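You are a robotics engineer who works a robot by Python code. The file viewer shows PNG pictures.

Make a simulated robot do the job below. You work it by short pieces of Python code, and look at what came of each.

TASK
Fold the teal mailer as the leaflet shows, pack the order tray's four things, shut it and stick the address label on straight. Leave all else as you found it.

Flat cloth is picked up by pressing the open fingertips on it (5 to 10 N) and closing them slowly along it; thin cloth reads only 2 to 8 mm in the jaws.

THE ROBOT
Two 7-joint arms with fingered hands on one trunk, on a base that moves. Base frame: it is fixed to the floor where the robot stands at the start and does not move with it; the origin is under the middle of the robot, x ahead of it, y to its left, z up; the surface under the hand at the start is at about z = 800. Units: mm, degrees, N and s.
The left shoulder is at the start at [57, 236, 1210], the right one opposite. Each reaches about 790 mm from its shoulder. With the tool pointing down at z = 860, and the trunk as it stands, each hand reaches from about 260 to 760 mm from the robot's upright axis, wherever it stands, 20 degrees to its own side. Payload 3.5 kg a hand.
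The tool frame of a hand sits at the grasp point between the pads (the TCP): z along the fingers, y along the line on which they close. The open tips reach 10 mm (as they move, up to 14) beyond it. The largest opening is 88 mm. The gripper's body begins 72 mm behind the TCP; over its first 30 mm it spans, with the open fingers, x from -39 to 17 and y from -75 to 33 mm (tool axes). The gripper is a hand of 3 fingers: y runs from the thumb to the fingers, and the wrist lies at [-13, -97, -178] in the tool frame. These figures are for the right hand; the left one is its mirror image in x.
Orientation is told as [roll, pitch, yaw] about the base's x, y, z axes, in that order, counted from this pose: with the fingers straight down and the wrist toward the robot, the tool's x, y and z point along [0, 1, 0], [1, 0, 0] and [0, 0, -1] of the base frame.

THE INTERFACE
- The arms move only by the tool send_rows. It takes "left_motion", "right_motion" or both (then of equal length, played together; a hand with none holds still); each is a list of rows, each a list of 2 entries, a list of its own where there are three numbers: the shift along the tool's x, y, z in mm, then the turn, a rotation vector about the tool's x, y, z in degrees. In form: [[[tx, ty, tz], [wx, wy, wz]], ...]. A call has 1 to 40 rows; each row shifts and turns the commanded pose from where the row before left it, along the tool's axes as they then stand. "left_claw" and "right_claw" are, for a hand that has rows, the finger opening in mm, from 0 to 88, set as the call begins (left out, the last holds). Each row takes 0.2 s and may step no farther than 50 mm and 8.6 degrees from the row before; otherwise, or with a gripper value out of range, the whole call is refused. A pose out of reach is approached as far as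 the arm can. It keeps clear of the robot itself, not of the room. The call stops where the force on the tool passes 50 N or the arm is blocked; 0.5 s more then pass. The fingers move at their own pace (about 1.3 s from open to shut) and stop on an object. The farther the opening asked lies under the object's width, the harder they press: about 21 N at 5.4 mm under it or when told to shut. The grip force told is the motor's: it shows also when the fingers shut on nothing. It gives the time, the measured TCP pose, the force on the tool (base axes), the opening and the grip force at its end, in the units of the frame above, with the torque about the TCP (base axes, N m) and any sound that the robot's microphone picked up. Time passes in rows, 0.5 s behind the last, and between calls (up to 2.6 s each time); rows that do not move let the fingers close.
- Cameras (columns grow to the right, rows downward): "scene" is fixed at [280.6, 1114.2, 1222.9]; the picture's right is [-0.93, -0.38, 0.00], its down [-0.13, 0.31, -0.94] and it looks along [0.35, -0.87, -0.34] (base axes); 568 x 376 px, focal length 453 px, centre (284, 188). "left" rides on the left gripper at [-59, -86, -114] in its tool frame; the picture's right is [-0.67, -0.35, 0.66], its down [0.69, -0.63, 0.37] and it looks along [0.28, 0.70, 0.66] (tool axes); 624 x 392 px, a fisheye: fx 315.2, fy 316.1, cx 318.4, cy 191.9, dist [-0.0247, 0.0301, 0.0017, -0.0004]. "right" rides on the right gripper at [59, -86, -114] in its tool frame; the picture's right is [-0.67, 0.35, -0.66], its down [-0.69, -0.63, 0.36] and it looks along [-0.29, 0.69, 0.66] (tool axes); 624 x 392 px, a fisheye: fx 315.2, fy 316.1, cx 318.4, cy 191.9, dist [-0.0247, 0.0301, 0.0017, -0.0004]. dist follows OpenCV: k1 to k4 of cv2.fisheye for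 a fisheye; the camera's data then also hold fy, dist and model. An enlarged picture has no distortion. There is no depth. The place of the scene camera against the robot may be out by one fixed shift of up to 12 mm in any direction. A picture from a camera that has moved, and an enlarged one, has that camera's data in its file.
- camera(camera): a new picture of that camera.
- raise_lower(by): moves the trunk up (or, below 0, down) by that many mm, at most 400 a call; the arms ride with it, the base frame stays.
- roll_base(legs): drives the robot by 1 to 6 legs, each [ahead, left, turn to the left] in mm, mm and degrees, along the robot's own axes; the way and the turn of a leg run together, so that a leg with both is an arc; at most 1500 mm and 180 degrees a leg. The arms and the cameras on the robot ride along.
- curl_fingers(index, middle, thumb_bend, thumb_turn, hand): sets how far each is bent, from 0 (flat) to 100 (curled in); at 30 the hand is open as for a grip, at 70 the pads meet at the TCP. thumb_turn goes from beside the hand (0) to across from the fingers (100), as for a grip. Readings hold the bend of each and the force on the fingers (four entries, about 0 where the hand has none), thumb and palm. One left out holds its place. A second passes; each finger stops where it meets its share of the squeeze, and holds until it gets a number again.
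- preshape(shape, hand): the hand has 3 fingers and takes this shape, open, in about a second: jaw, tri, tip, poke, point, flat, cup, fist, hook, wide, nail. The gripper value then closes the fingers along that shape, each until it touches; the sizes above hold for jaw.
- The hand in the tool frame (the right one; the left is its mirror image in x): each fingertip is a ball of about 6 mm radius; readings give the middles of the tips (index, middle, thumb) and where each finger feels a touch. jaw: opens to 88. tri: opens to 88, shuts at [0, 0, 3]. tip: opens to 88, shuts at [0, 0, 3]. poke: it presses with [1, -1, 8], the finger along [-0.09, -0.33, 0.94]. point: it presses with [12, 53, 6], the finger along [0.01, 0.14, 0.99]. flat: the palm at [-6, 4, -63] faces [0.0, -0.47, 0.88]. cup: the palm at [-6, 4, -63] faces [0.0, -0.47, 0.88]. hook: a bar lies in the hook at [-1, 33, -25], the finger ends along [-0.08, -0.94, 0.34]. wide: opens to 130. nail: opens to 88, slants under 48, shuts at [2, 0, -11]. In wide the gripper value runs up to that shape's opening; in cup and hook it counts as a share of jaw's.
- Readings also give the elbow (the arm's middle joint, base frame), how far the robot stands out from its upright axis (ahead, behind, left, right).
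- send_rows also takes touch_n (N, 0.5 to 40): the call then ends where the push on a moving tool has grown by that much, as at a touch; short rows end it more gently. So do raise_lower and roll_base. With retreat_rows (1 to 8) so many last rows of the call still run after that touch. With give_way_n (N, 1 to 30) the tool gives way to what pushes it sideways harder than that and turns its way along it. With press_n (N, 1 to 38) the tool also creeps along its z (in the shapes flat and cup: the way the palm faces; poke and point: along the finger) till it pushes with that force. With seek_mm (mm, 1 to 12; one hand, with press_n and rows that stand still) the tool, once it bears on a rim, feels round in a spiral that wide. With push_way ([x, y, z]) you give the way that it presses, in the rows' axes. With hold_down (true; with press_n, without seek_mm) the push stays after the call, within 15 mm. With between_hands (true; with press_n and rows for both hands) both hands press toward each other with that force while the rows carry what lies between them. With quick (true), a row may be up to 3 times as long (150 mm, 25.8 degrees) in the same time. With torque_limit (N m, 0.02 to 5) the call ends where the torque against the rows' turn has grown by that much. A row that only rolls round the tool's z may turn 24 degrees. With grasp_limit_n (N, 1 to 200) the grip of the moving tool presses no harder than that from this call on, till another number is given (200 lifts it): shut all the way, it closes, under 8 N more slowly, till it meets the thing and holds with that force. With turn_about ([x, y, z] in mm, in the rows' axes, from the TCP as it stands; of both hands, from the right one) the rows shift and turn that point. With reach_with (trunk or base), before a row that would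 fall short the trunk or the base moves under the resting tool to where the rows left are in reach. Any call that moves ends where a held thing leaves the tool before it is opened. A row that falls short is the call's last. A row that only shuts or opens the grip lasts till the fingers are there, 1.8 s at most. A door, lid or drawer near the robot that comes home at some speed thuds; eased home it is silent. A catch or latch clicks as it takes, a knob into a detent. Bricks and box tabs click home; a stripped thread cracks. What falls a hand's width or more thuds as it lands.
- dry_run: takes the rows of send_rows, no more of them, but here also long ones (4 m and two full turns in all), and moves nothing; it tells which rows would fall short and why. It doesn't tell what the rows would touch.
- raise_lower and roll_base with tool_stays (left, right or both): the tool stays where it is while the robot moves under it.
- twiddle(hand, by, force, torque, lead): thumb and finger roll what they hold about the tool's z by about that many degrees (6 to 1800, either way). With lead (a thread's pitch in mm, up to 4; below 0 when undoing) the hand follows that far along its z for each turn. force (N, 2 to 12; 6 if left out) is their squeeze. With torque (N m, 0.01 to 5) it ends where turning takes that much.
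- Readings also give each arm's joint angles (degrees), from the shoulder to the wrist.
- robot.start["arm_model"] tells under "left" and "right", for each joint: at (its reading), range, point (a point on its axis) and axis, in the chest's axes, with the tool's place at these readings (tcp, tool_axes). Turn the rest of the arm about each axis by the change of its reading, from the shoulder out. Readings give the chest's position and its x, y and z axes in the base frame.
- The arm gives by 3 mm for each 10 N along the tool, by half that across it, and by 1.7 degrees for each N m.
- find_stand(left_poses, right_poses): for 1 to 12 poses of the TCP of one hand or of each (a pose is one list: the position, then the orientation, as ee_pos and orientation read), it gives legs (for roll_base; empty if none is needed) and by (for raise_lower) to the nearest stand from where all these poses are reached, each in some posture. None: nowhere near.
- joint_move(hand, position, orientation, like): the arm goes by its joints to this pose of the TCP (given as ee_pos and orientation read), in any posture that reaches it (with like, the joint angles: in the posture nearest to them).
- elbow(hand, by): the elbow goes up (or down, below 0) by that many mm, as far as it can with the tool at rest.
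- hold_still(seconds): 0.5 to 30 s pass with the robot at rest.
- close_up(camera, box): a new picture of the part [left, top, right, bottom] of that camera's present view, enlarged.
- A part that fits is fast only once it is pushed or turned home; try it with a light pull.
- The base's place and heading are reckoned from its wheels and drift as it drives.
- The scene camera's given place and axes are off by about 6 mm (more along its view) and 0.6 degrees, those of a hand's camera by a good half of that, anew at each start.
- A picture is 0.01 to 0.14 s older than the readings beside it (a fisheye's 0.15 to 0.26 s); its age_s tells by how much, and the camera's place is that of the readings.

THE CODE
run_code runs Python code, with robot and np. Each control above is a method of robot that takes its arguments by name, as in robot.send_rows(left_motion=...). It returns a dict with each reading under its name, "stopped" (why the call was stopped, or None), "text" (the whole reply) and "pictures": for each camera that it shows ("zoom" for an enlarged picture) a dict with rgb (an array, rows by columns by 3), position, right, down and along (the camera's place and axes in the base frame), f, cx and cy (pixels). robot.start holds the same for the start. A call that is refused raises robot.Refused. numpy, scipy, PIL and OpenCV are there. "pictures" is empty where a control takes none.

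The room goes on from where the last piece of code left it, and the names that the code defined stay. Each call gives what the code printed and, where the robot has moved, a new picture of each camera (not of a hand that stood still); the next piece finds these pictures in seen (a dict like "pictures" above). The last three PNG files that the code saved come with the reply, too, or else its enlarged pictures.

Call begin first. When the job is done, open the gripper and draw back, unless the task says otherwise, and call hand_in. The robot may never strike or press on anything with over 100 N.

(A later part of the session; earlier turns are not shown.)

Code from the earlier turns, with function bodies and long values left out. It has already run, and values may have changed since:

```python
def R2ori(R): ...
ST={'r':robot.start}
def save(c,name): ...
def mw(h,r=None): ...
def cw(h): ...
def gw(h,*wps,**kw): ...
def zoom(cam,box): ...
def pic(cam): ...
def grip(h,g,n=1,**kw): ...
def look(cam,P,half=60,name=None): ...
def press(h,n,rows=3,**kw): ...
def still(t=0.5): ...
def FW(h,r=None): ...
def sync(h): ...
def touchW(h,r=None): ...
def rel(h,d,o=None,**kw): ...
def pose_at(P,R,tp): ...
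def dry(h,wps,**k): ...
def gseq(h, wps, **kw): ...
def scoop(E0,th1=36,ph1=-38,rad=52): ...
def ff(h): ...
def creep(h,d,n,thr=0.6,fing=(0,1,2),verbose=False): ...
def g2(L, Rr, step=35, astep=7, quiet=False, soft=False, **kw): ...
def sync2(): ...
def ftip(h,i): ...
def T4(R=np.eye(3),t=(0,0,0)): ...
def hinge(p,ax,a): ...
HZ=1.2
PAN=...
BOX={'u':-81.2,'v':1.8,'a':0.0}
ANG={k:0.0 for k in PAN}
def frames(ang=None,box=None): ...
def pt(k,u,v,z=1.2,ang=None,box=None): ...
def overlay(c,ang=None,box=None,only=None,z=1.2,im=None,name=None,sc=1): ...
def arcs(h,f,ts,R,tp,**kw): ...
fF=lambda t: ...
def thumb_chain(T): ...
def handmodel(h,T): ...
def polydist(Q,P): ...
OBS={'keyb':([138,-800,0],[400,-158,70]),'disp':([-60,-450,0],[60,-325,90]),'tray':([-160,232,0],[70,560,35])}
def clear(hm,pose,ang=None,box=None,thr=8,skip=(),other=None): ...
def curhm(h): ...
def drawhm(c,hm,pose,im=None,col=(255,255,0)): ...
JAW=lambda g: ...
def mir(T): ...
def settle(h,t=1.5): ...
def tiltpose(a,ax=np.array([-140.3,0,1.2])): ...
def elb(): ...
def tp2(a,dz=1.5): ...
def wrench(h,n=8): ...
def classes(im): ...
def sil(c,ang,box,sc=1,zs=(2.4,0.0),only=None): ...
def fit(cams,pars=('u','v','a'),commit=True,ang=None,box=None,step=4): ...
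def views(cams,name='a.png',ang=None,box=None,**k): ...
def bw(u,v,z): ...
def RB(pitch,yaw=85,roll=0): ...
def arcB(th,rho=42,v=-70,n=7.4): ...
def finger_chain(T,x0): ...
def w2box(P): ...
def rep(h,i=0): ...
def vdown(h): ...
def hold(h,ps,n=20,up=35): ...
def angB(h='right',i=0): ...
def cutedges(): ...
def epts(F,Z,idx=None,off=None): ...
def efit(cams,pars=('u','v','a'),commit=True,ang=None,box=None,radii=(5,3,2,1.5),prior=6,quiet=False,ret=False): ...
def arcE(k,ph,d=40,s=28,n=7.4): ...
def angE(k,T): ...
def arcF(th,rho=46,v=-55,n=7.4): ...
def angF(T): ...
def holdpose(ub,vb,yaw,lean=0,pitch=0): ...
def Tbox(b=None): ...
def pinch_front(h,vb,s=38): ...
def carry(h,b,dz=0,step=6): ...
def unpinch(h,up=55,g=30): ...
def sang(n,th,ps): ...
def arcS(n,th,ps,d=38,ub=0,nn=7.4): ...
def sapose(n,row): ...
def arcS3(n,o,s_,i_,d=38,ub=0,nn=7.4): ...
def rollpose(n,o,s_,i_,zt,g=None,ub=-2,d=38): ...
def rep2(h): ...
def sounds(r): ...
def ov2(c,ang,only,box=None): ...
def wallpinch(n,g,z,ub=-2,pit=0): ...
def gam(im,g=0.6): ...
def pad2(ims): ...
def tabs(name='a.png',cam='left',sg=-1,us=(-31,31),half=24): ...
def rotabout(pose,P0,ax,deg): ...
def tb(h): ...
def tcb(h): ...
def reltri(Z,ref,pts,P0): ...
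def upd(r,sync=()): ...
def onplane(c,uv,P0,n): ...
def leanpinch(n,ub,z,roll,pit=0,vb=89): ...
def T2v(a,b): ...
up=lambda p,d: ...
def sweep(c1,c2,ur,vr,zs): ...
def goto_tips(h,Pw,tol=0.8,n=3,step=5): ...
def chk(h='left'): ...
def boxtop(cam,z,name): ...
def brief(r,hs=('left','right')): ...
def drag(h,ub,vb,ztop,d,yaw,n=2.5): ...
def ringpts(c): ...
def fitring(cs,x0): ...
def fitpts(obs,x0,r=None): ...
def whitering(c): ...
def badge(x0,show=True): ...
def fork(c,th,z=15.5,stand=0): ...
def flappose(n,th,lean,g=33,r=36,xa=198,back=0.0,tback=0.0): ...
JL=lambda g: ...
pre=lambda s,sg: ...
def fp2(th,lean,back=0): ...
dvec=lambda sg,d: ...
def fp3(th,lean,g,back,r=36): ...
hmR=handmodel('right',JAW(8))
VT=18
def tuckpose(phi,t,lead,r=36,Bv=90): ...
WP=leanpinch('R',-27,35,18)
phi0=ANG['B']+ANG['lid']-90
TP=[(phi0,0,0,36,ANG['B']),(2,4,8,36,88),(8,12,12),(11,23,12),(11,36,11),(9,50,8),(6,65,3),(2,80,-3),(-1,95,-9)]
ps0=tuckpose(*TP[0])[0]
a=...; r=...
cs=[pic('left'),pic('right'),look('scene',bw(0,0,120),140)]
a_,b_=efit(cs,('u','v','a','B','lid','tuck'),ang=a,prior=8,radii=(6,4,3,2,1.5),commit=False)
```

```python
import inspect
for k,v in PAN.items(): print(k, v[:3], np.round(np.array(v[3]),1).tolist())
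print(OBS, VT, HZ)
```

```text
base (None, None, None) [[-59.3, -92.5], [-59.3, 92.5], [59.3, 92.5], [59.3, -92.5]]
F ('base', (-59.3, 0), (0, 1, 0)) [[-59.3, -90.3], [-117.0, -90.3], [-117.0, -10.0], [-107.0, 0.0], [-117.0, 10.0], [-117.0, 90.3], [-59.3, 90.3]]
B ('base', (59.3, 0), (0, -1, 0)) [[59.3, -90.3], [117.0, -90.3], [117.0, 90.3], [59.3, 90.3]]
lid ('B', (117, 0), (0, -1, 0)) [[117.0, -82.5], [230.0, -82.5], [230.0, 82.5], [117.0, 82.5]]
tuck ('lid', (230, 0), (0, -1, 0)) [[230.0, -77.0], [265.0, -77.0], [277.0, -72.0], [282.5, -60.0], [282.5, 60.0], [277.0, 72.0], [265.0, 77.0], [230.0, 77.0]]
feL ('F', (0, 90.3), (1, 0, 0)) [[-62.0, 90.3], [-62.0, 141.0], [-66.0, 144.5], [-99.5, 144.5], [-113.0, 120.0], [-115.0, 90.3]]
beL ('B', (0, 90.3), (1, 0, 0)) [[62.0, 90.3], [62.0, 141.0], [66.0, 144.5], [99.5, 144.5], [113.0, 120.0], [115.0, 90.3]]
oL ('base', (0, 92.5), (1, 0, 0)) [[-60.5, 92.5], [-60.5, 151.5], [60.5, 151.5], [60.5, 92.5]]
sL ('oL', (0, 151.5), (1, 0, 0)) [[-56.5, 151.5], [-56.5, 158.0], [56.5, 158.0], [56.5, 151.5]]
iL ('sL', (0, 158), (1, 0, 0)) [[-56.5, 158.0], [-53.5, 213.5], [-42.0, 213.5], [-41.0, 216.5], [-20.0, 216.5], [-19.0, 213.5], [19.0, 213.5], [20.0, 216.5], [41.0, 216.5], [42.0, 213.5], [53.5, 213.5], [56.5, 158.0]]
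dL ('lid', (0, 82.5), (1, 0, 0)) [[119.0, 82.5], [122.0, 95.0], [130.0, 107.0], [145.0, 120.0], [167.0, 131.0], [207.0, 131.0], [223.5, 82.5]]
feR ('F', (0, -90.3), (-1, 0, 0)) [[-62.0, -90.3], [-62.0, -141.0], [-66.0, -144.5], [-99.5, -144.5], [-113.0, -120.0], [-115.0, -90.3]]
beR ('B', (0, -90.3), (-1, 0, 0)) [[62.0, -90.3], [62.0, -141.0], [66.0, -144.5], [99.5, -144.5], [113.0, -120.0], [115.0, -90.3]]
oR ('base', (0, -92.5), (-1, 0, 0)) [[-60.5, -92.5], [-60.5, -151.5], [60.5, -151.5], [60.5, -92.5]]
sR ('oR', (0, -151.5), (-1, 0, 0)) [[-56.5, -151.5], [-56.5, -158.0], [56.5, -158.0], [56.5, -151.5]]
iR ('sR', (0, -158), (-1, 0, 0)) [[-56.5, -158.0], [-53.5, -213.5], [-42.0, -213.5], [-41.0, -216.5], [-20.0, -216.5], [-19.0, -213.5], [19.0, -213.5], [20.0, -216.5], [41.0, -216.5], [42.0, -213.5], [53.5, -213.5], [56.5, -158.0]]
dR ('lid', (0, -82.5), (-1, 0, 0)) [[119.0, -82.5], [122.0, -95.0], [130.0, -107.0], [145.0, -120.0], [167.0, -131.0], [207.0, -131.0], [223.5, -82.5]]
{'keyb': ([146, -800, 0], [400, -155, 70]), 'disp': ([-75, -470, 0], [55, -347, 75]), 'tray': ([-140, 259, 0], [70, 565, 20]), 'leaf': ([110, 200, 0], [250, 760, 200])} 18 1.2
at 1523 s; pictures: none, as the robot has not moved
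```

```python
cs=look('scene',bw(20,0,90),170); cr=pic('right'); cl=pic('left')
a={'B':90,'lid':10,'tuck':40}
views([cs],'a.png',ang=a); views([cl,cr],'b.png',ang=a)
print(tb('left'),tb('right'))
```

```text
[[  7.4  12.2 194. ]
 [  7.3  27.4 193.4]
 [  1.6  17.2 186.4]] [[-29.3 -81.9  33.9]
 [-16.4 -81.7  39.4]
 [-25.2 -98.8  37.9]]
at 1523 s; pictures: a.png, b.png
```

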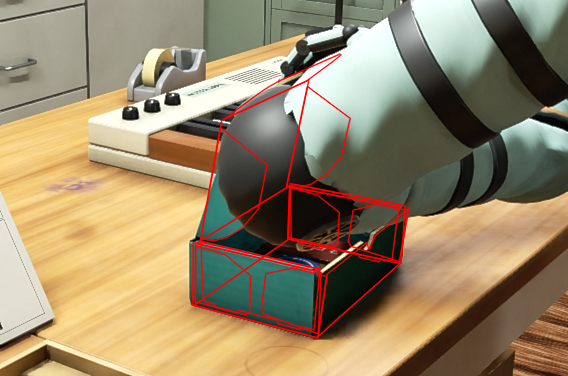

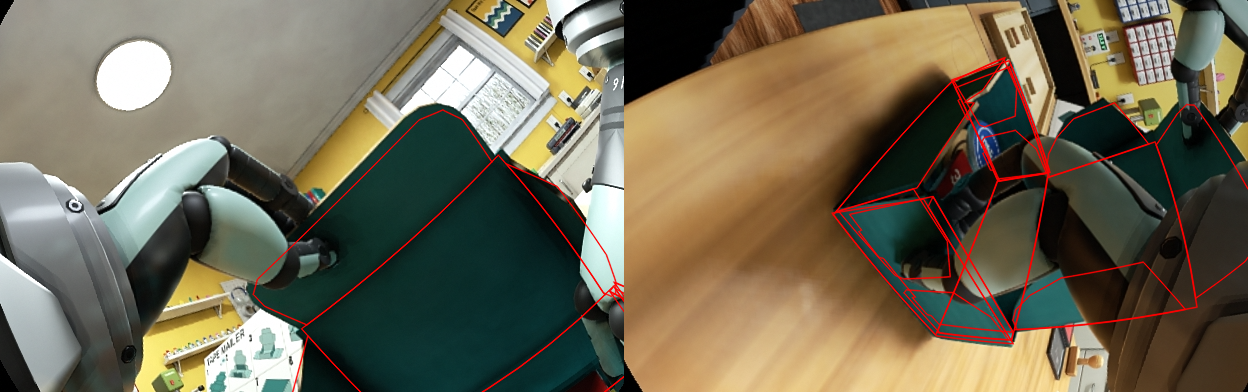

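```python
for k in (6,7,8):
    ps,a=tuckpose(*TP[k]); print(TP[k],np.round(ps[0],1),R2ori(ps[1]),clear(curhm('left'),ps,a,thr=6,other=(curhm('right'),mw('right'))))
ps,a=tuckpose(*TP[6]); gw('left',ps,step=5,astep=4,soft=True)
still(1); brief(ST['r'])
cl=pic('left'); cr=pic('right'); cs=look('scene',bw(20,0,90),170)
a2,b2=efit([cl,cr,cs],('u','v','a','B','lid','tuck'),commit=False,ang={'B':90,'lid':9,'tuck':56})
views([cs],'a.png',ang=a2,box=b2); views([cl,cr],'b.png',ang=a2,box=b2)
```

```text
(6, 65, 3) [-21.6  29.4 183.8] [ -0.  -74.    3.2] {'thumb-tuck': 2.7, 'idx-tuck': 1.5, 'midtip-tuck': -2.8, 'idxtip-tuck': -2.2, 'thumbtip-tuck': -2.9}
(2, 80, -3) [-15.4  29.7 177.4] [  0.  -79.    3.2] {'thumb-tuck': 1.1, 'idx-tuck': 3.0, 'midtip-tuck': -2.9, 'idxtip-tuck': -2.3, 'thumbtip-tuck': -3.1}
(-1, 95, -9) [ -9.8  30.  169.6] [  0.  -85.    3.2] {'thumb-tuck': -0.3, 'idx-tuck': 4.4, 'midtip-tuck': -3.0, 'idxtip-tuck': -2.4, 'thumbtip-tuck': -3.3}
t=1524.3 l: p=[-25.5  28.4 186.8] o=[ -0.7 -74.2   4. ] F=[-3.7 -1.  10.8] gap=0.0 ff=[13.3, 12.2, 0.0, 0.0, 18.3, 0.0] touch=[[-21.8, 24.0, 188.9], [-21.8, 38.4, 188.7], [-23.5, 28.2, 186.0]]
t=1525.3 l: p=[-25.   28.4 186.5] o=[ -0.6 -74.4   3.7] F=[-3.3 -1.4  9.8] gap=0.0 ff=[12.3, 12.5, 0.1, 0.0, 18.6, 0.1] touch=[[-21.7, 23.0, 188.0], [-21.8, 39.7, 186.9], [-23.3, 28.6, 184.5]] r: p=[-51.6 -78.3  39.3] o=[-18.1   0.   93.6] F=[ 1.8  0.7 -0.2] gap=4.0 ff=[9.4, 4.4, 0.1, 0.0, 12.8, 0.0] touch=[[-56.2, -74.8, 34.9], [-42.4, -75.2, 39.4], [-50.8, -84.5, 37.1]]
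efit {'u': '-30.2~0.2', 'v': '11.9~0.1', 'a': '1.6~0.1', 'B': '89.6~0.4', 'lid': '11.9~0.7', 'tuck': '45.6~0.5'} n 170 med 0.53
at 1525 s; pictures: scene, left, a.png, b.png
```

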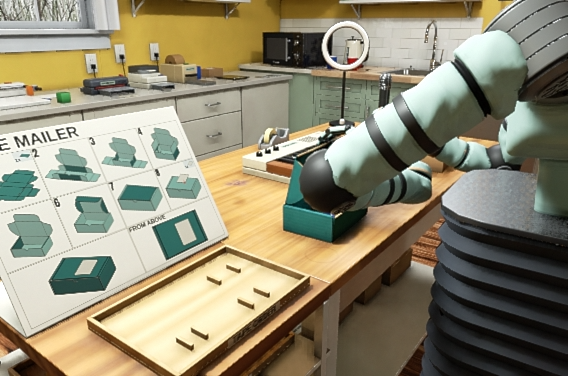

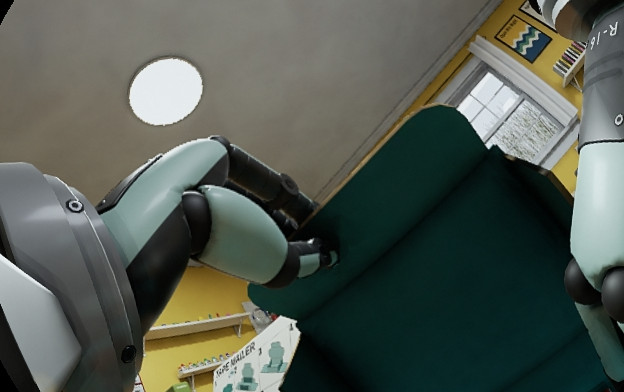

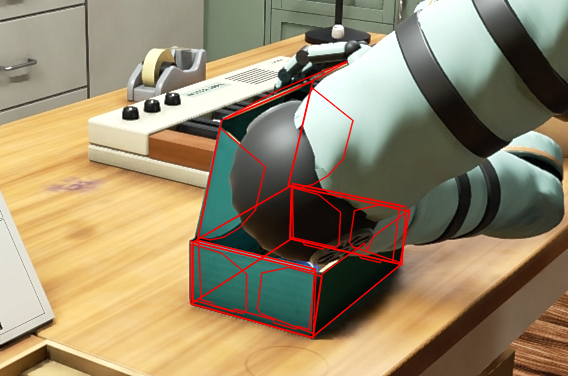

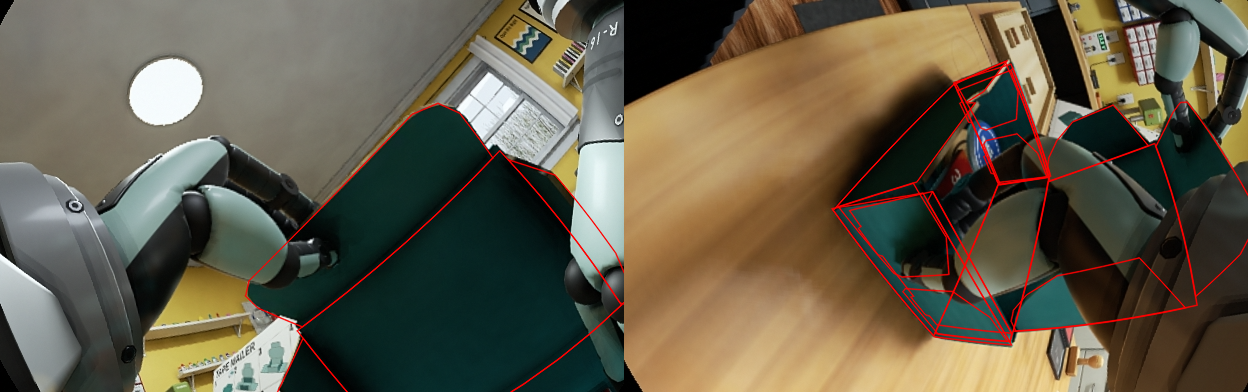

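```python
BOX.update(u=-30.2,v=12.0,a=1.7)
def tuckest(h='left'):
    T=[np.array(t) for t in tcb(h) if t is not None]; P=(T[-1]+np.mean(T[:-1],0))/2
    return P
ps,a=tuckpose(3,80,-3,r=34); gw('left',ps,step=4,astep=3,soft=True)
still(1); brief(ST['r']); print(tuckest())
cl=pic('left'); cr=pic('right'); cs=look('scene',bw(20,0,90),170)
a2,b2=efit([cl,cr,cs],('u','v','a','B','lid','tuck'),commit=False,ang={'B':90,'lid':8,'tuck':66})
views([cs],'a.png',ang=a2,box=b2); views([cl,cr],'b.png',ang=a2,box=b2)
```

```text
t=1526.1 l: p=[-16.1  29.6 178.7] o=[ -0.6 -80.2   2.1] F=[-1.6 -0.1  7.1] gap=0.0 ff=[12.7, 11.5, 0.1, 0.0, 17.8, 0.1] touch=[[-12.6, 23.8, 179.3], [-12.9, 40.6, 179.0], [-14.8, 29.6, 176.1]]
t=1527.1 l: p=[-16.2  29.6 178.5] o=[ -0.6 -80.1   2. ] F=[-2.  -1.   6.5] gap=0.0 ff=[12.5, 11.4, 0.0, 0.1, 17.9, 0.1] touch=[[-12.7, 23.2, 178.7], [-13.5, 41.1, 178.9], [-14.4, 30.0, 176.2]] r: p=[-51.6 -78.2  39.4] o=[-18.1   0.   93.6] F=[ 0.9  0.7 -0. ] gap=4.0 ff=[9.3, 4.4, 0.0, 0.0, 12.9, 0.0] touch=[[-54.7, -74.8, 34.9], [-42.0, -75.0, 39.1], [-50.2, -84.6, 37.8]]
[ 17.   18.6 177.5]
efit {'u': '-30.0~0.2', 'v': '12.3~0.1', 'a': '1.6~0.1', 'B': '90.9~0.4', 'lid': '3.1~0.7', 'tuck': '75.2~0.3'} n 191 med 0.47
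at 1527 s; pictures: scene, left, a.png, b.png
```

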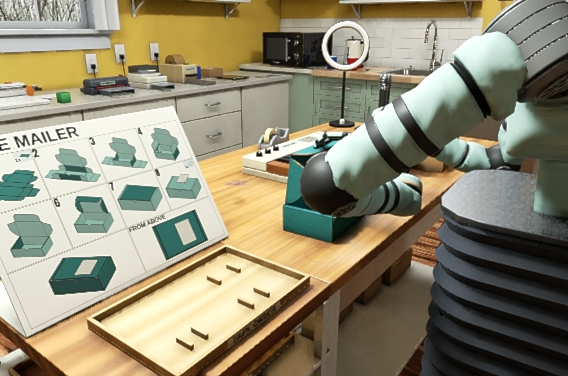

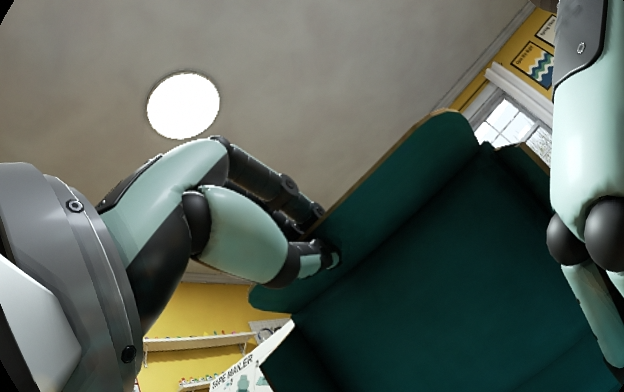

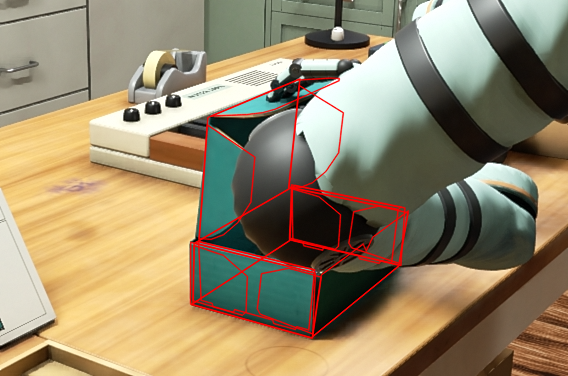

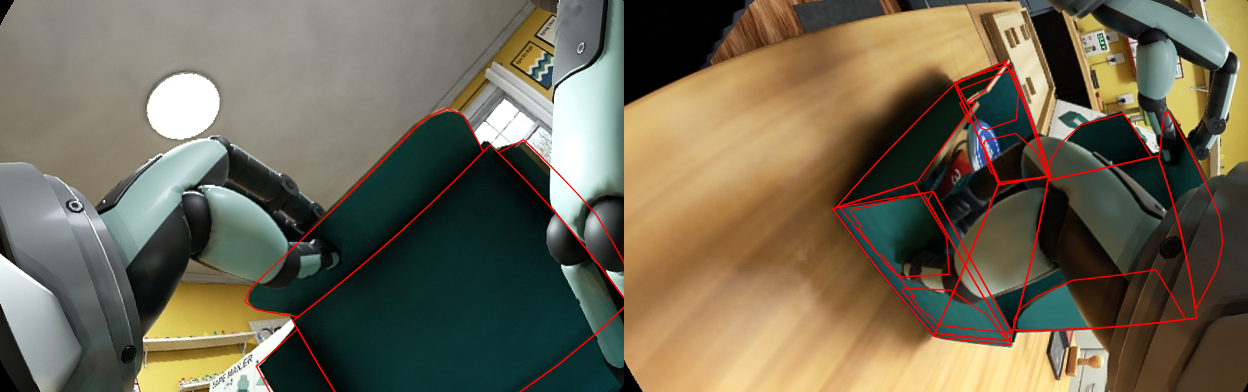

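```python
ps,a=tuckpose(0,97,-11,r=34); print(ps[0],R2ori(ps[1]),clear(curhm('left'),ps,a,thr=6,other=(curhm('right'),mw('right'))))
gw('left',ps,step=4,astep=3,soft=True)
still(1); brief(ST['r']); print(tuckest())
cl=pic('left'); cr=pic('right'); cs=look('scene',bw(20,0,90),170)
a2,b2=efit([cl,cr,cs],('u','v','a','B','lid','tuck'),commit=False,ang={'B':90,'lid':1,'tuck':92})
views([cs],'a.png',ang=a2,box=b2); views([cl,cr],'b.png',ang=a2,box=b2); print(elb())
```

```text
[ -8.2  29.7 168. ] [ -0.  -86.    1.7] {'thumb-tuck': -0.9, 'idx-tuck': 3.7, 'midtip-tuck': -3.0, 'idxtip-tuck': -3.5, 'thumbtip-tuck': -1.5}
t=1528.2 l: p=[-12.1  28.6 170.3] o=[  4.  -86.5  -2.3] F=[-1.6 -0.8  7. ] gap=0.0 ff=[12.7, 13.3, 0.0, 0.0, 18.1, 0.1] touch=[[-9.0, 23.3, 171.3], [-6.7, 41.6, 171.3], [-10.9, 28.0, 167.4]]
t=1529.2 l: p=[-11.8  28.7 170.3] o=[  4.4 -86.5  -2.8] F=[-1.7 -0.1  7.7] gap=0.0 ff=[12.7, 13.1, 0.1, 0.0, 18.3, 0.0] touch=[[-8.6, 23.7, 171.3], [-5.9, 40.4, 171.3], [-10.9, 28.5, 167.5]] r: p=[-51.6 -78.3  39.4] o=[-18.1   0.   93.6] F=[ 1.3 -0.1 -0.1] gap=4.2 ff=[9.5, 4.6, 0.0, 0.0, 14.0, 0.0] touch=[[-55.7, -74.3, 34.6], [-41.6, -75.2, 38.9], [-51.2, -84.1, 36.8]]
[ 21.7  17.6 169.4]
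efit {'u': '-30.0~0.2', 'v': '11.7~0.1', 'a': '1.4~0.1', 'B': '89.4~0.4', 'lid': '3.4~0.6', 'tuck': '94.1~0.3'} n 186 med 0.4
{'left': ([-204.0, 297.0, 204.0], [50.5, 24.1, -93.3, 96.4, -29.0, -131.0, 152.0]), 'right': ([-326.0, -310.0, 118.0], [17.7, 15.4, -18.6, 109.6, 75.9, -99.0, -34.3])}
None
at 1529 s; pictures: scene, left, a.png, b.png
```

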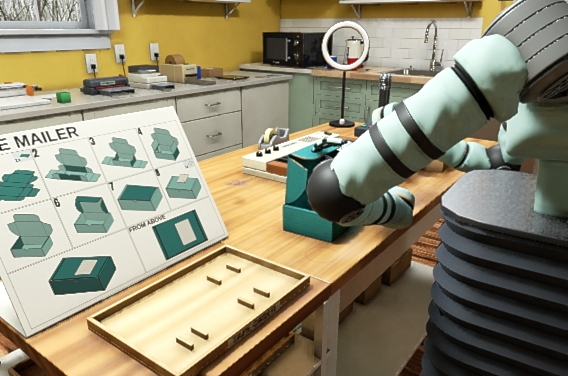

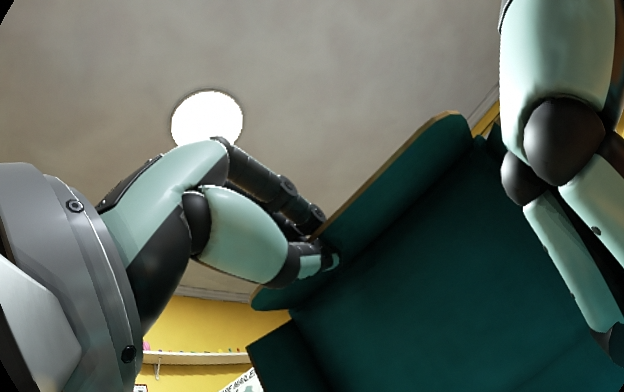

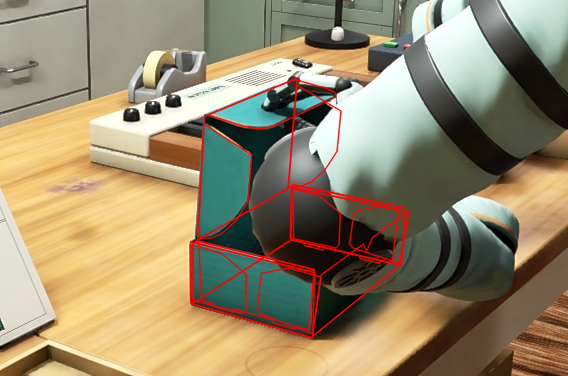

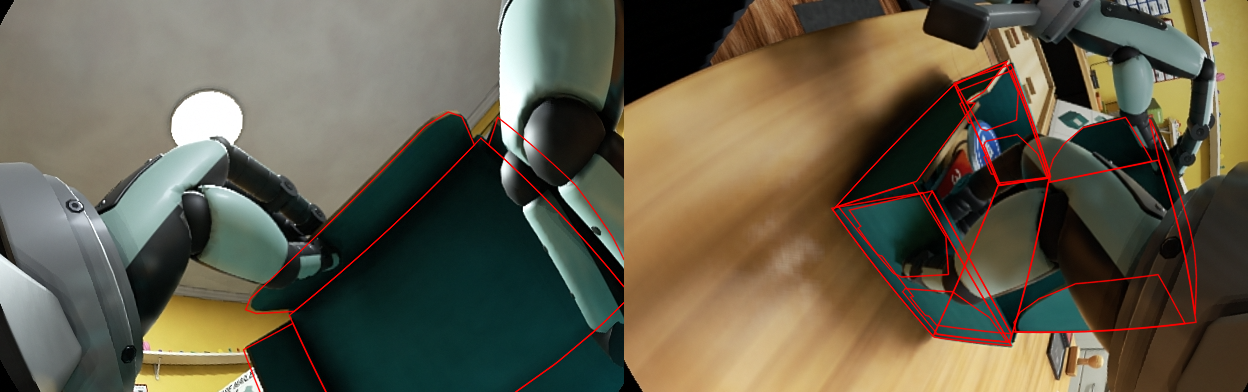

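```python
for k in [(1,84,-4),(1,72,3),(1,64,8)]:
    ps,a=tuckpose(*k,r=36); gw('left',ps,step=4,astep=3,soft=True)
still(1); brief(ST['r']); print(tuckest())
cl=pic('left'); cr=pic('right'); cs=look('scene',bw(20,0,90),170)
a2,b2=efit([cl,cr,cs],('u','v','a','B','lid','tuck'),commit=False,ang={'B':90,'lid':1,'tuck':66})
views([cs],'a.png',ang=a2,box=b2); views([cl,cr],'b.png',ang=a2,box=b2)
```

```text
t=1530.2 l: p=[-17.   29.5 174.5] o=[  0.2 -81.1   1.8] F=[-0.2 -0.8  3.4] gap=0.0 ff=[11.7, 10.0, 0.1, 0.0, 18.7, 0.1] touch=[[-13.6, 25.3, 174.1], [-14.7, 37.2, 173.9], [-15.9, 29.8, 171.2]]
t=1530.9 l: p=[-15.4  30.4 182.8] o=[  0.5 -75.8   1.5] F=[ 0.1 -1.3  1.1] gap=0.0 ff=[10.7, 9.3, 0.0, 0.0, 18.8, 0.0] touch=[[-13.1, 26.0, 181.9], [-13.2, 38.3, 181.5], [-14.8, 30.6, 179.2]]
t=1531.8 l: p=[-12.1  30.5 188.5] o=[  0.3 -73.    1.6] F=[ 0.4 -1.2 -0.2] gap=0.0 ff=[10.4, 8.6, 0.0, 0.1, 19.3, 0.1] touch=[[-8.6, 27.6, 187.4], [-9.6, 40.5, 187.8], [-11.5, 32.1, 185.2]]
t=1532.9 l: p=[-12.3  30.4 188.9] o=[  0.3 -73.    1.5] F=[ 0.4 -1.4  0.3] gap=0.0 ff=[10.4, 8.7, 0.1, 0.0, 19.4, 0.0] touch=[[-9.3, 26.9, 187.7], [-9.8, 40.1, 187.9], [-11.5, 31.1, 185.4]] r: p=[-51.3 -78.   39.5] o=[-18.1   0.   93.7] F=[0.3 1.4 0.8] gap=4.2 ff=[10.0, 5.3, 0.1, 0.0, 13.9, 0.0] touch=[[-55.9, -73.7, 35.3], [-41.8, -74.1, 39.5], [-50.7, -83.7, 37.1]]
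[ 20.3  19.7 186.6]
efit {'u': '-30.3~0.1', 'v': '13.0~0.1', 'a': '1.9~0.1', 'B': '92.0~0.5', 'lid': '-0.4~0.8', 'tuck': '63.9~0.4'} n 158 med 0.4
at 1533 s; pictures: scene, left, a.png, b.png
```

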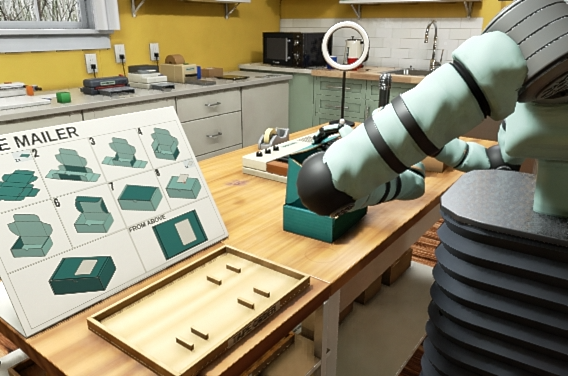

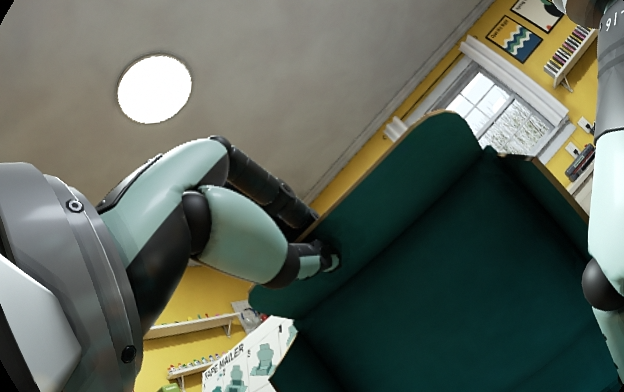

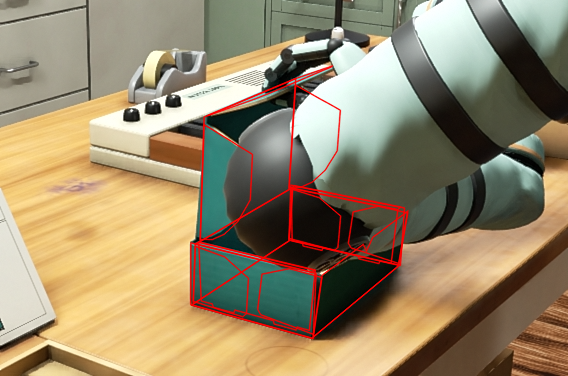

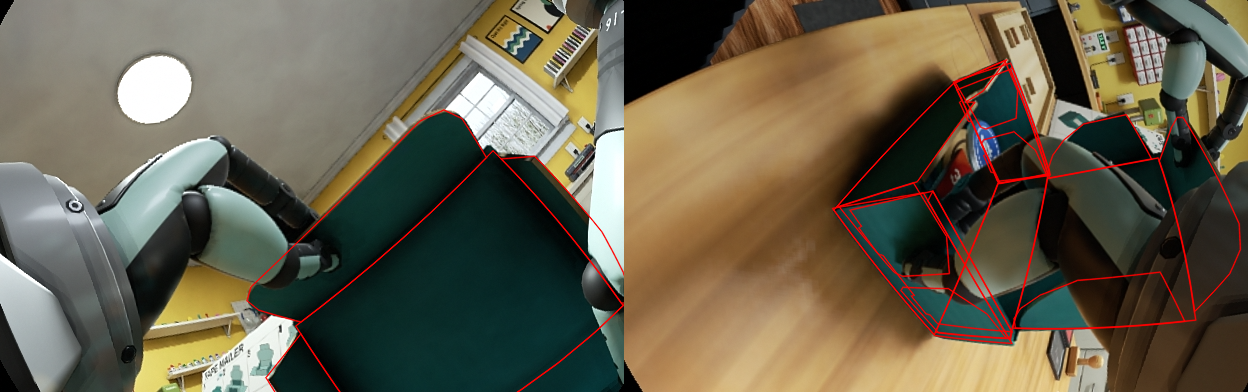

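```python
grip('left',26,3); sync('left')
p,R=cw('left'); d=np.array([-np.sin(np.radians(65)),0,np.cos(np.radians(65))])
gw('left',(p+d*45,R),step=10)
p,R=cw('left'); tgt=(np.array([-110,70,215.]),RB(-35,0))
print(clear(curhm('left'),tgt,a2,b2,thr=20,other=(curhm('right'),mw('right')))); print(dry('left',[tgt]))
```

```text
t=1536.6 l: p=[-52.1  30.1 207.8] o=[  0.1 -73.    1.7] F=[ 0.1 -0.1  0.6] gap=27.1 ff=[0.0, 0.0, 0.0, 0.1, 0.0, 0.0]
{}
6 left hand would fall short: row 6 (row 6: joint 4 at its end (1 is at the shoulder); short by 8.0 mm and 4.0 degrees; the last pose is in reach with the trunk moved by 50.0 mm; with reach_with the robot looks for a place from which the rows are in reach)
left fingertips at the last pose, as now bent (base frame): [[488.0, 244.0, 1022.0], [491.0, 258.0, 1022.0], [458.0, 255.0, 1001.0]]
{'stopped': None, 'text': 'left hand would fall short: row 6 (row 6: joint 4 at its end (1 is at the shoulder); short by 8.0 mm and 4.0 degrees; the last pose is in reach with the trunk moved by 50.0 mm; with reach_with the robot looks for a place from which the rows are in reach)\nleft fingertips at the last pose, as now bent (base frame): [[488.0, 244.0, 1022.0], [491.0, 258.0, 1022.0], [458.0, 255.0, 1001.0]]', 'left hand would fall short': 'row 6 (row 6: joint 4 at its end (1 is at the shoulder); short by 8.0 mm and 4.0 degrees; the last pose is in reach with the trunk moved by 50.0 mm; with reach_with the robot looks for a place from which the rows are in reach)', 'left fingertips at the last pose, as now bent (base frame)': [[488.0, 244.0, 1022.0], [491.0, 258.0, 1022.0], [458.0, 255.0, 1001.0]], 'pictures': {}}
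at 1537 s; pictures: scene, left
```

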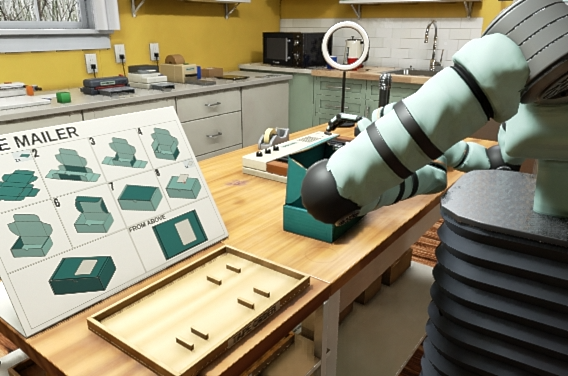

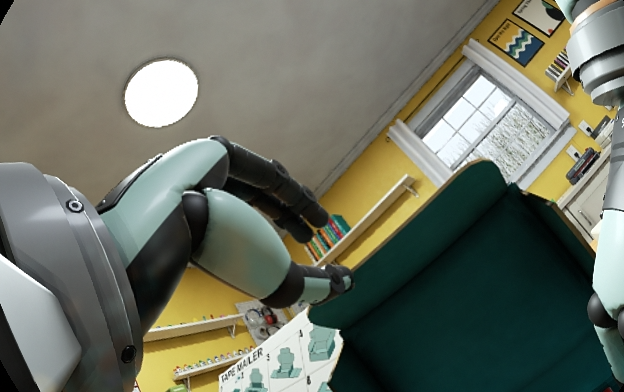

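```python
ANG.update(B=91,lid=-1,tuck=63); BOX.update(u=-30.3,v=12.7,a=1.8)
grip('right',22,3); sync('right'); print(ST['r']['right_finger_gap'],tb('right'))
p,R=cw('right'); p1=p-R[:,2]*55
print(clear(curhm('right'),(p1,R),thr=10,other=(curhm('left'),mw('left'))))
gw('right',(p1,R),step=10)
p2=p1+np.array([-10,-60,10.]); print(clear(curhm('right'),(p2,R),thr=10,other=(curhm('left'),mw('left'))))
gw('right',(p2,R),step=20)
cr=pic('right'); cr2=look('right',bw(-30,0,50),110); cs=look('scene',bw(20,0,90),170)
views([cr,cs],'a.png'); views([cr2],'b.png'); elb()
```

```text
20.3 [[ -28.3  -73.5   35.5]
 [ -13.3  -72.4   38.9]
 [ -22.1 -108.1   36.6]]
{}
t=1540.4 r: p=[-69.5 -82.1  92.2] o=[-18.1   0.1  93.6] F=[-0.7  0.  -0.3] gap=20.3 ff=[0.1, 0.1, 0.0, 0.0, 0.0, 0.0]
{}
t=1541.5 r: p=[ -79.9 -143.   100.9] o=[-18.1   0.   93.7] F=[ 0.3 -0.7  1.2] gap=20.3 ff=[0.0, 0.0, 0.0, 0.0, 0.0, 0.1]
{'left': ([-208.0, 317.0, 205.0], [49.6, 27.8, -89.5, 119.0, -18.7, -132.7, 136.9]), 'right': ([-335.0, -373.0, 137.0], [15.8, 27.0, -11.8, 123.8, 92.3, -108.1, -23.6])}
at 1542 s; pictures: scene, right, a.png, b.png
```

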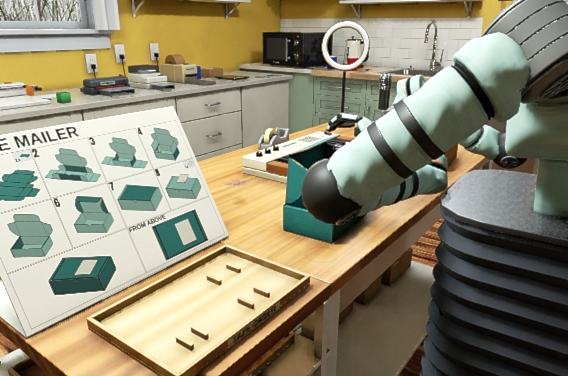

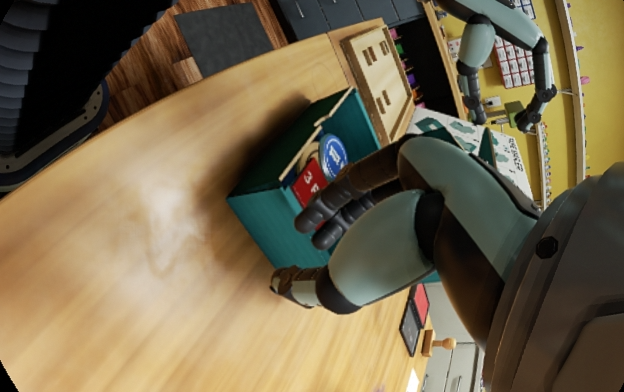

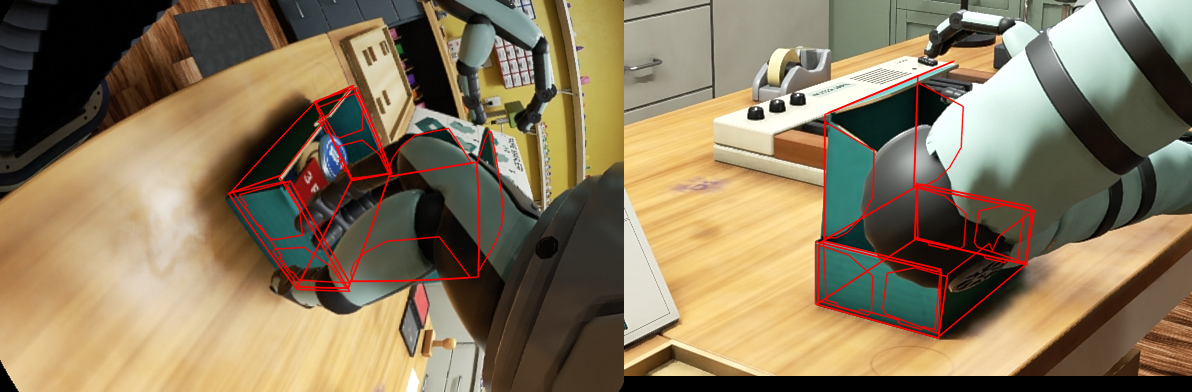

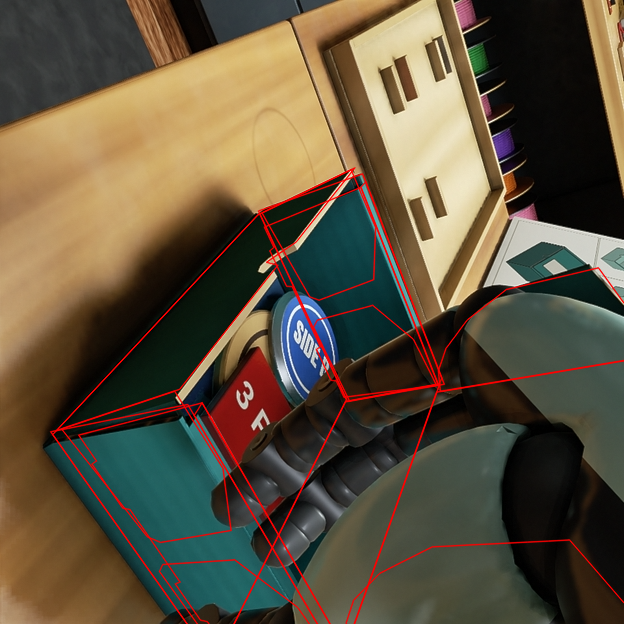

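```python
grip('left',60,4); sync('left'); print(ST['r']['left_fingertips'],ST['r']['left_finger_gap'],tb('left'))
TH=np.array(ST['r']['left_fingertips'][2]); HML=curhm('left')
def pushpose(phi,t,r,pitch,off=6.5,vb=0,Bv=90):
    a={'B':Bv,'lid':phi+90-Bv,'tuck':t}
    return pose_at(pt('tuck',230+r,vb,-off,ang=a),RB(pitch,0),TH),a
PP=[(0,63,42,15),(5,72,41.5,15),(12,79,41,14),(22,82,40,11),(32,83,39,7),(42,85,38,2),(50,90,37,-3),(56,95,36,-7),(61,98,35.5,-10),(64,98,35,-12)]
for k in PP:
    ps,a=pushpose(*k); print(k,np.round(ps[0],1),np.round(w2box(pt('tuck',282.5,0,0,ang=a)),1),clear(HML,ps,a,thr=8))
s0,a=pushpose(0,63,42,15,off=16)
W=[(np.array([-40,25,262.]),RB(-45,0)),(s0[0]+[0,0,45],RB(10,0)),s0]+[pushpose(*k)[0] for k in PP]
for w in W[:3]: print(clear(HML,w,thr=15,other=(curhm('right'),mw('right'))))
_=dry('left',W)
```

```text
[[-4.5, 34.6, 2.9], [8.9, 35.9, 3.3], [0.4, -37.5, 2.5]] 57.4 [[ -8.2  13.3 240. ]
 [ -7.4  26.7 241.2]
 [-29.7  18.2 171.2]]
(0, 63, 42, 15) [ 31.9  14.3 190.5] [ 13.1   0.  196.8] {'thumbtip-tuck': 0.5}
(5, 72, 41.5, 15) [ 17.3  13.8 181. ] [ -1.4  -0.  184.4] {'thumbtip-tuck': 0.5}
(12, 79, 41, 14) [  1.4  13.3 169.8] [-16.7  -0.  169.7] {'thumbtip-tuck': 0.5}
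(22, 82, 40, 11) [-16.7  12.7 156.8] [-34.3  -0.  152.1] {'thumbtip-tuck': 0.5}
(32, 83, 39, 7) [-31.9  12.2 143.1] [-48.7  -0.  133.6] {'thumbtip-tuck': 0.5}
(42, 85, 38, 2) [-44.   11.9 127.3] [-59.    0.  112.2] {'midtip-lid': 7.9, 'idxtip-lid': 7.2, 'thumbtip-tuck': 0.5}
(50, 90, 37, -3) [-49.9  11.7 112.6] [-61.9  -0.   92.1] {'midtip-lid': 5.3, 'idxtip-lid': 4.7, 'thumbtip-tuck': 0.5}
(56, 95, 36, -7) [-51.9  11.6 101.4] [-60.9   0.   76.8] {'midtip-lid': 3.8, 'idxtip-lid': 3.3, 'thumbtip-tuck': 0.5}
(61, 98, 35.5, -10) [-53.2  11.6  92.3] [-59.5  -0.   65.1] {'midtip-lid': 2.1, 'idxtip-lid': 1.6, 'thumbtip-tuck': 0.5}
(64, 98, 35, -12) [-54.5  11.5  87.8] [-59.6  -0.   58.9] {'midtip-lid': 1.6, 'idxtip-lid': 1.1, 'thumbtip-tuck': 0.5}
{}
{}
{'thumbtip-tuck': 10.5}
25 every row is in reach
left fingertips at the last pose, as now bent (base frame): [[546.0, 173.0, 891.0], [549.0, 187.0, 892.0], [477.0, 192.0, 877.0]]
at 1544 s; pictures: scene, left
```

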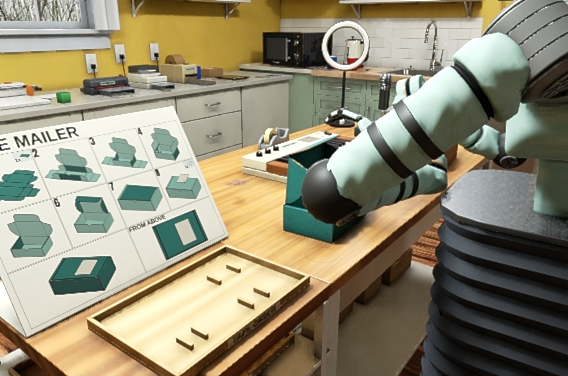

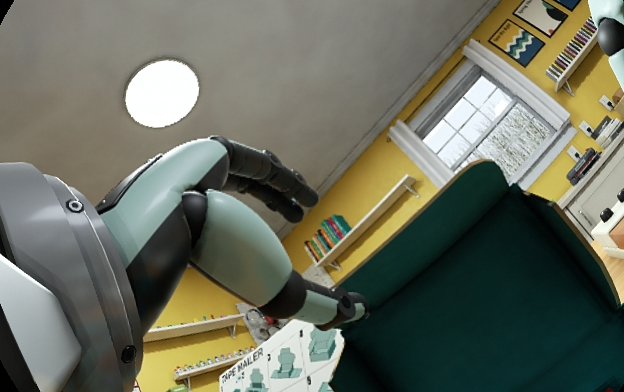

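```python
gw('left',W[0],W[1],step=20,astep=6)
cl=pic('left'); cs=look('scene',bw(20,0,100),150); cr=pic('right'); clz=look('left',bw(-10,0,60),130)
a2,b2=efit([cl,cr,cs,clz],('u','v','a','B','lid','tuck'),commit=False)
views([cs],'a.png',ang=a2,box=b2); views([clz],'b.png',ang=a2,box=b2); save(gam(clz['rgb'],0.7),'c.png'); elb()
```

```text
t=1547.7 l: p=[ 35.9  16.3 242.4] o=[-0.1  9.8  1.6] F=[-0.1  0.3 -0.1] gap=57.6 ff=[0.0, 0.0, 0.0, 0.0, 0.1, 0.0]
efit {'u': '-28.0~0.1', 'v': '10.5~0.1', 'a': '2.5~0.1', 'B': '89.5~0.5', 'lid': '4.0~0.9', 'tuck': '62.0~0.5'} n 260 med 0.68
{'left': ([-164.0, 199.0, 247.0], [60.3, 4.9, -22.4, 95.6, 88.5, -163.7, 117.0]), 'right': ([-331.0, -367.0, 138.0], [15.8, 27.0, -11.8, 123.7, 92.1, -108.1, -23.6])}
at 1548 s; pictures: scene, left, a.png, b.png, c.png
```

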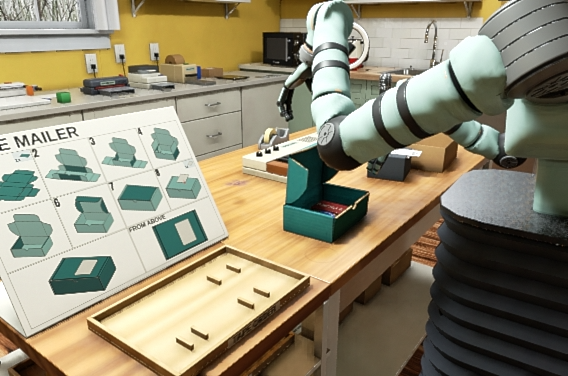

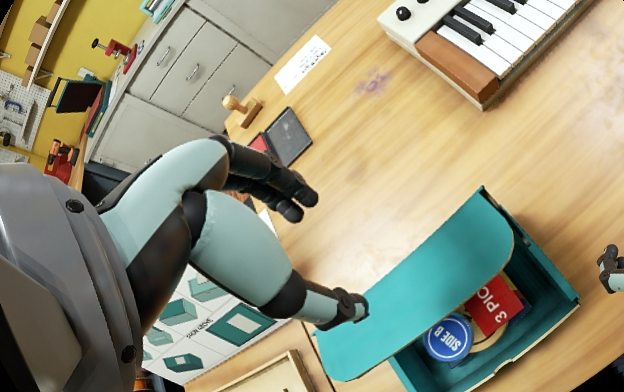

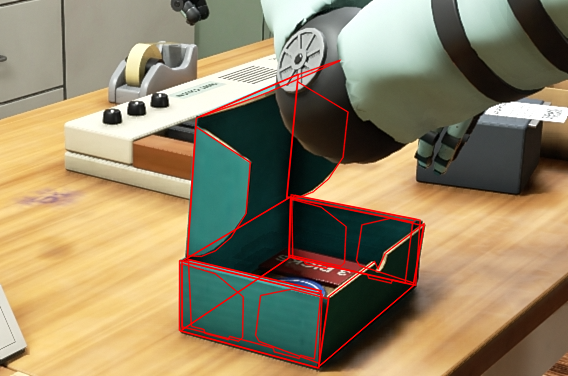

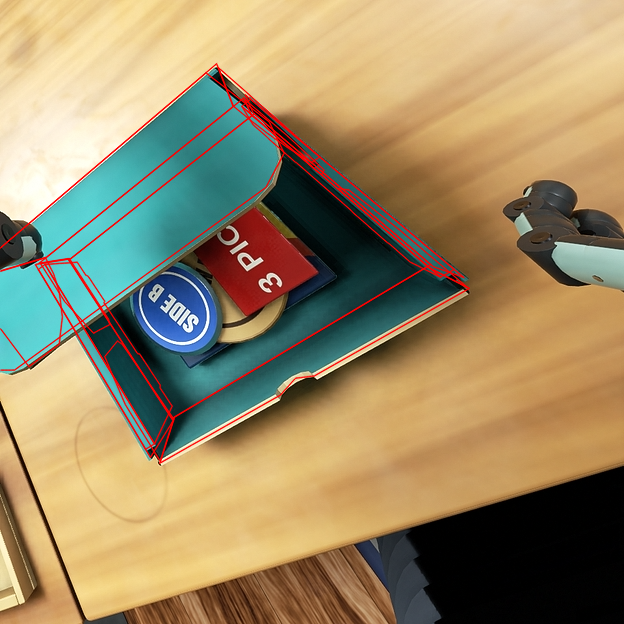

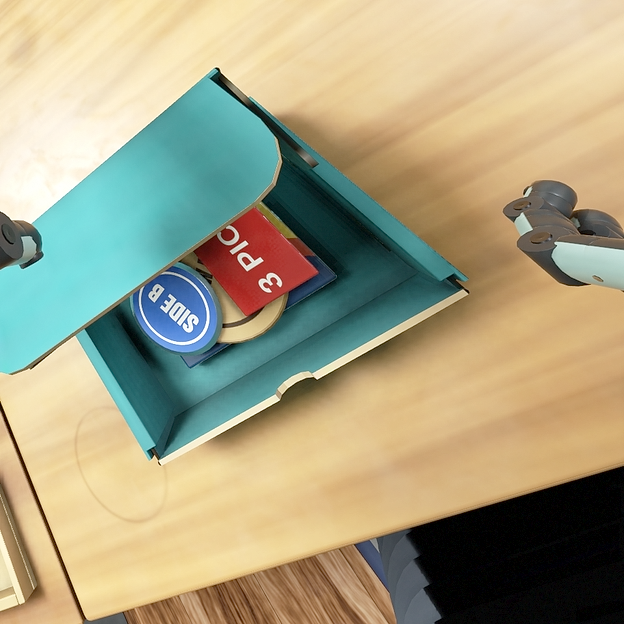

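```python
z=zoom('scene',[0,100,240,300]); save(z,'a.png')
z=zoom('scene',[60,160,215,270]); save(z,'b.png')
z=zoom('scene',[0,185,130,300]); save(z,'c.png')
```

```text
at 1548 s; pictures: a.png, b.png, c.png
```

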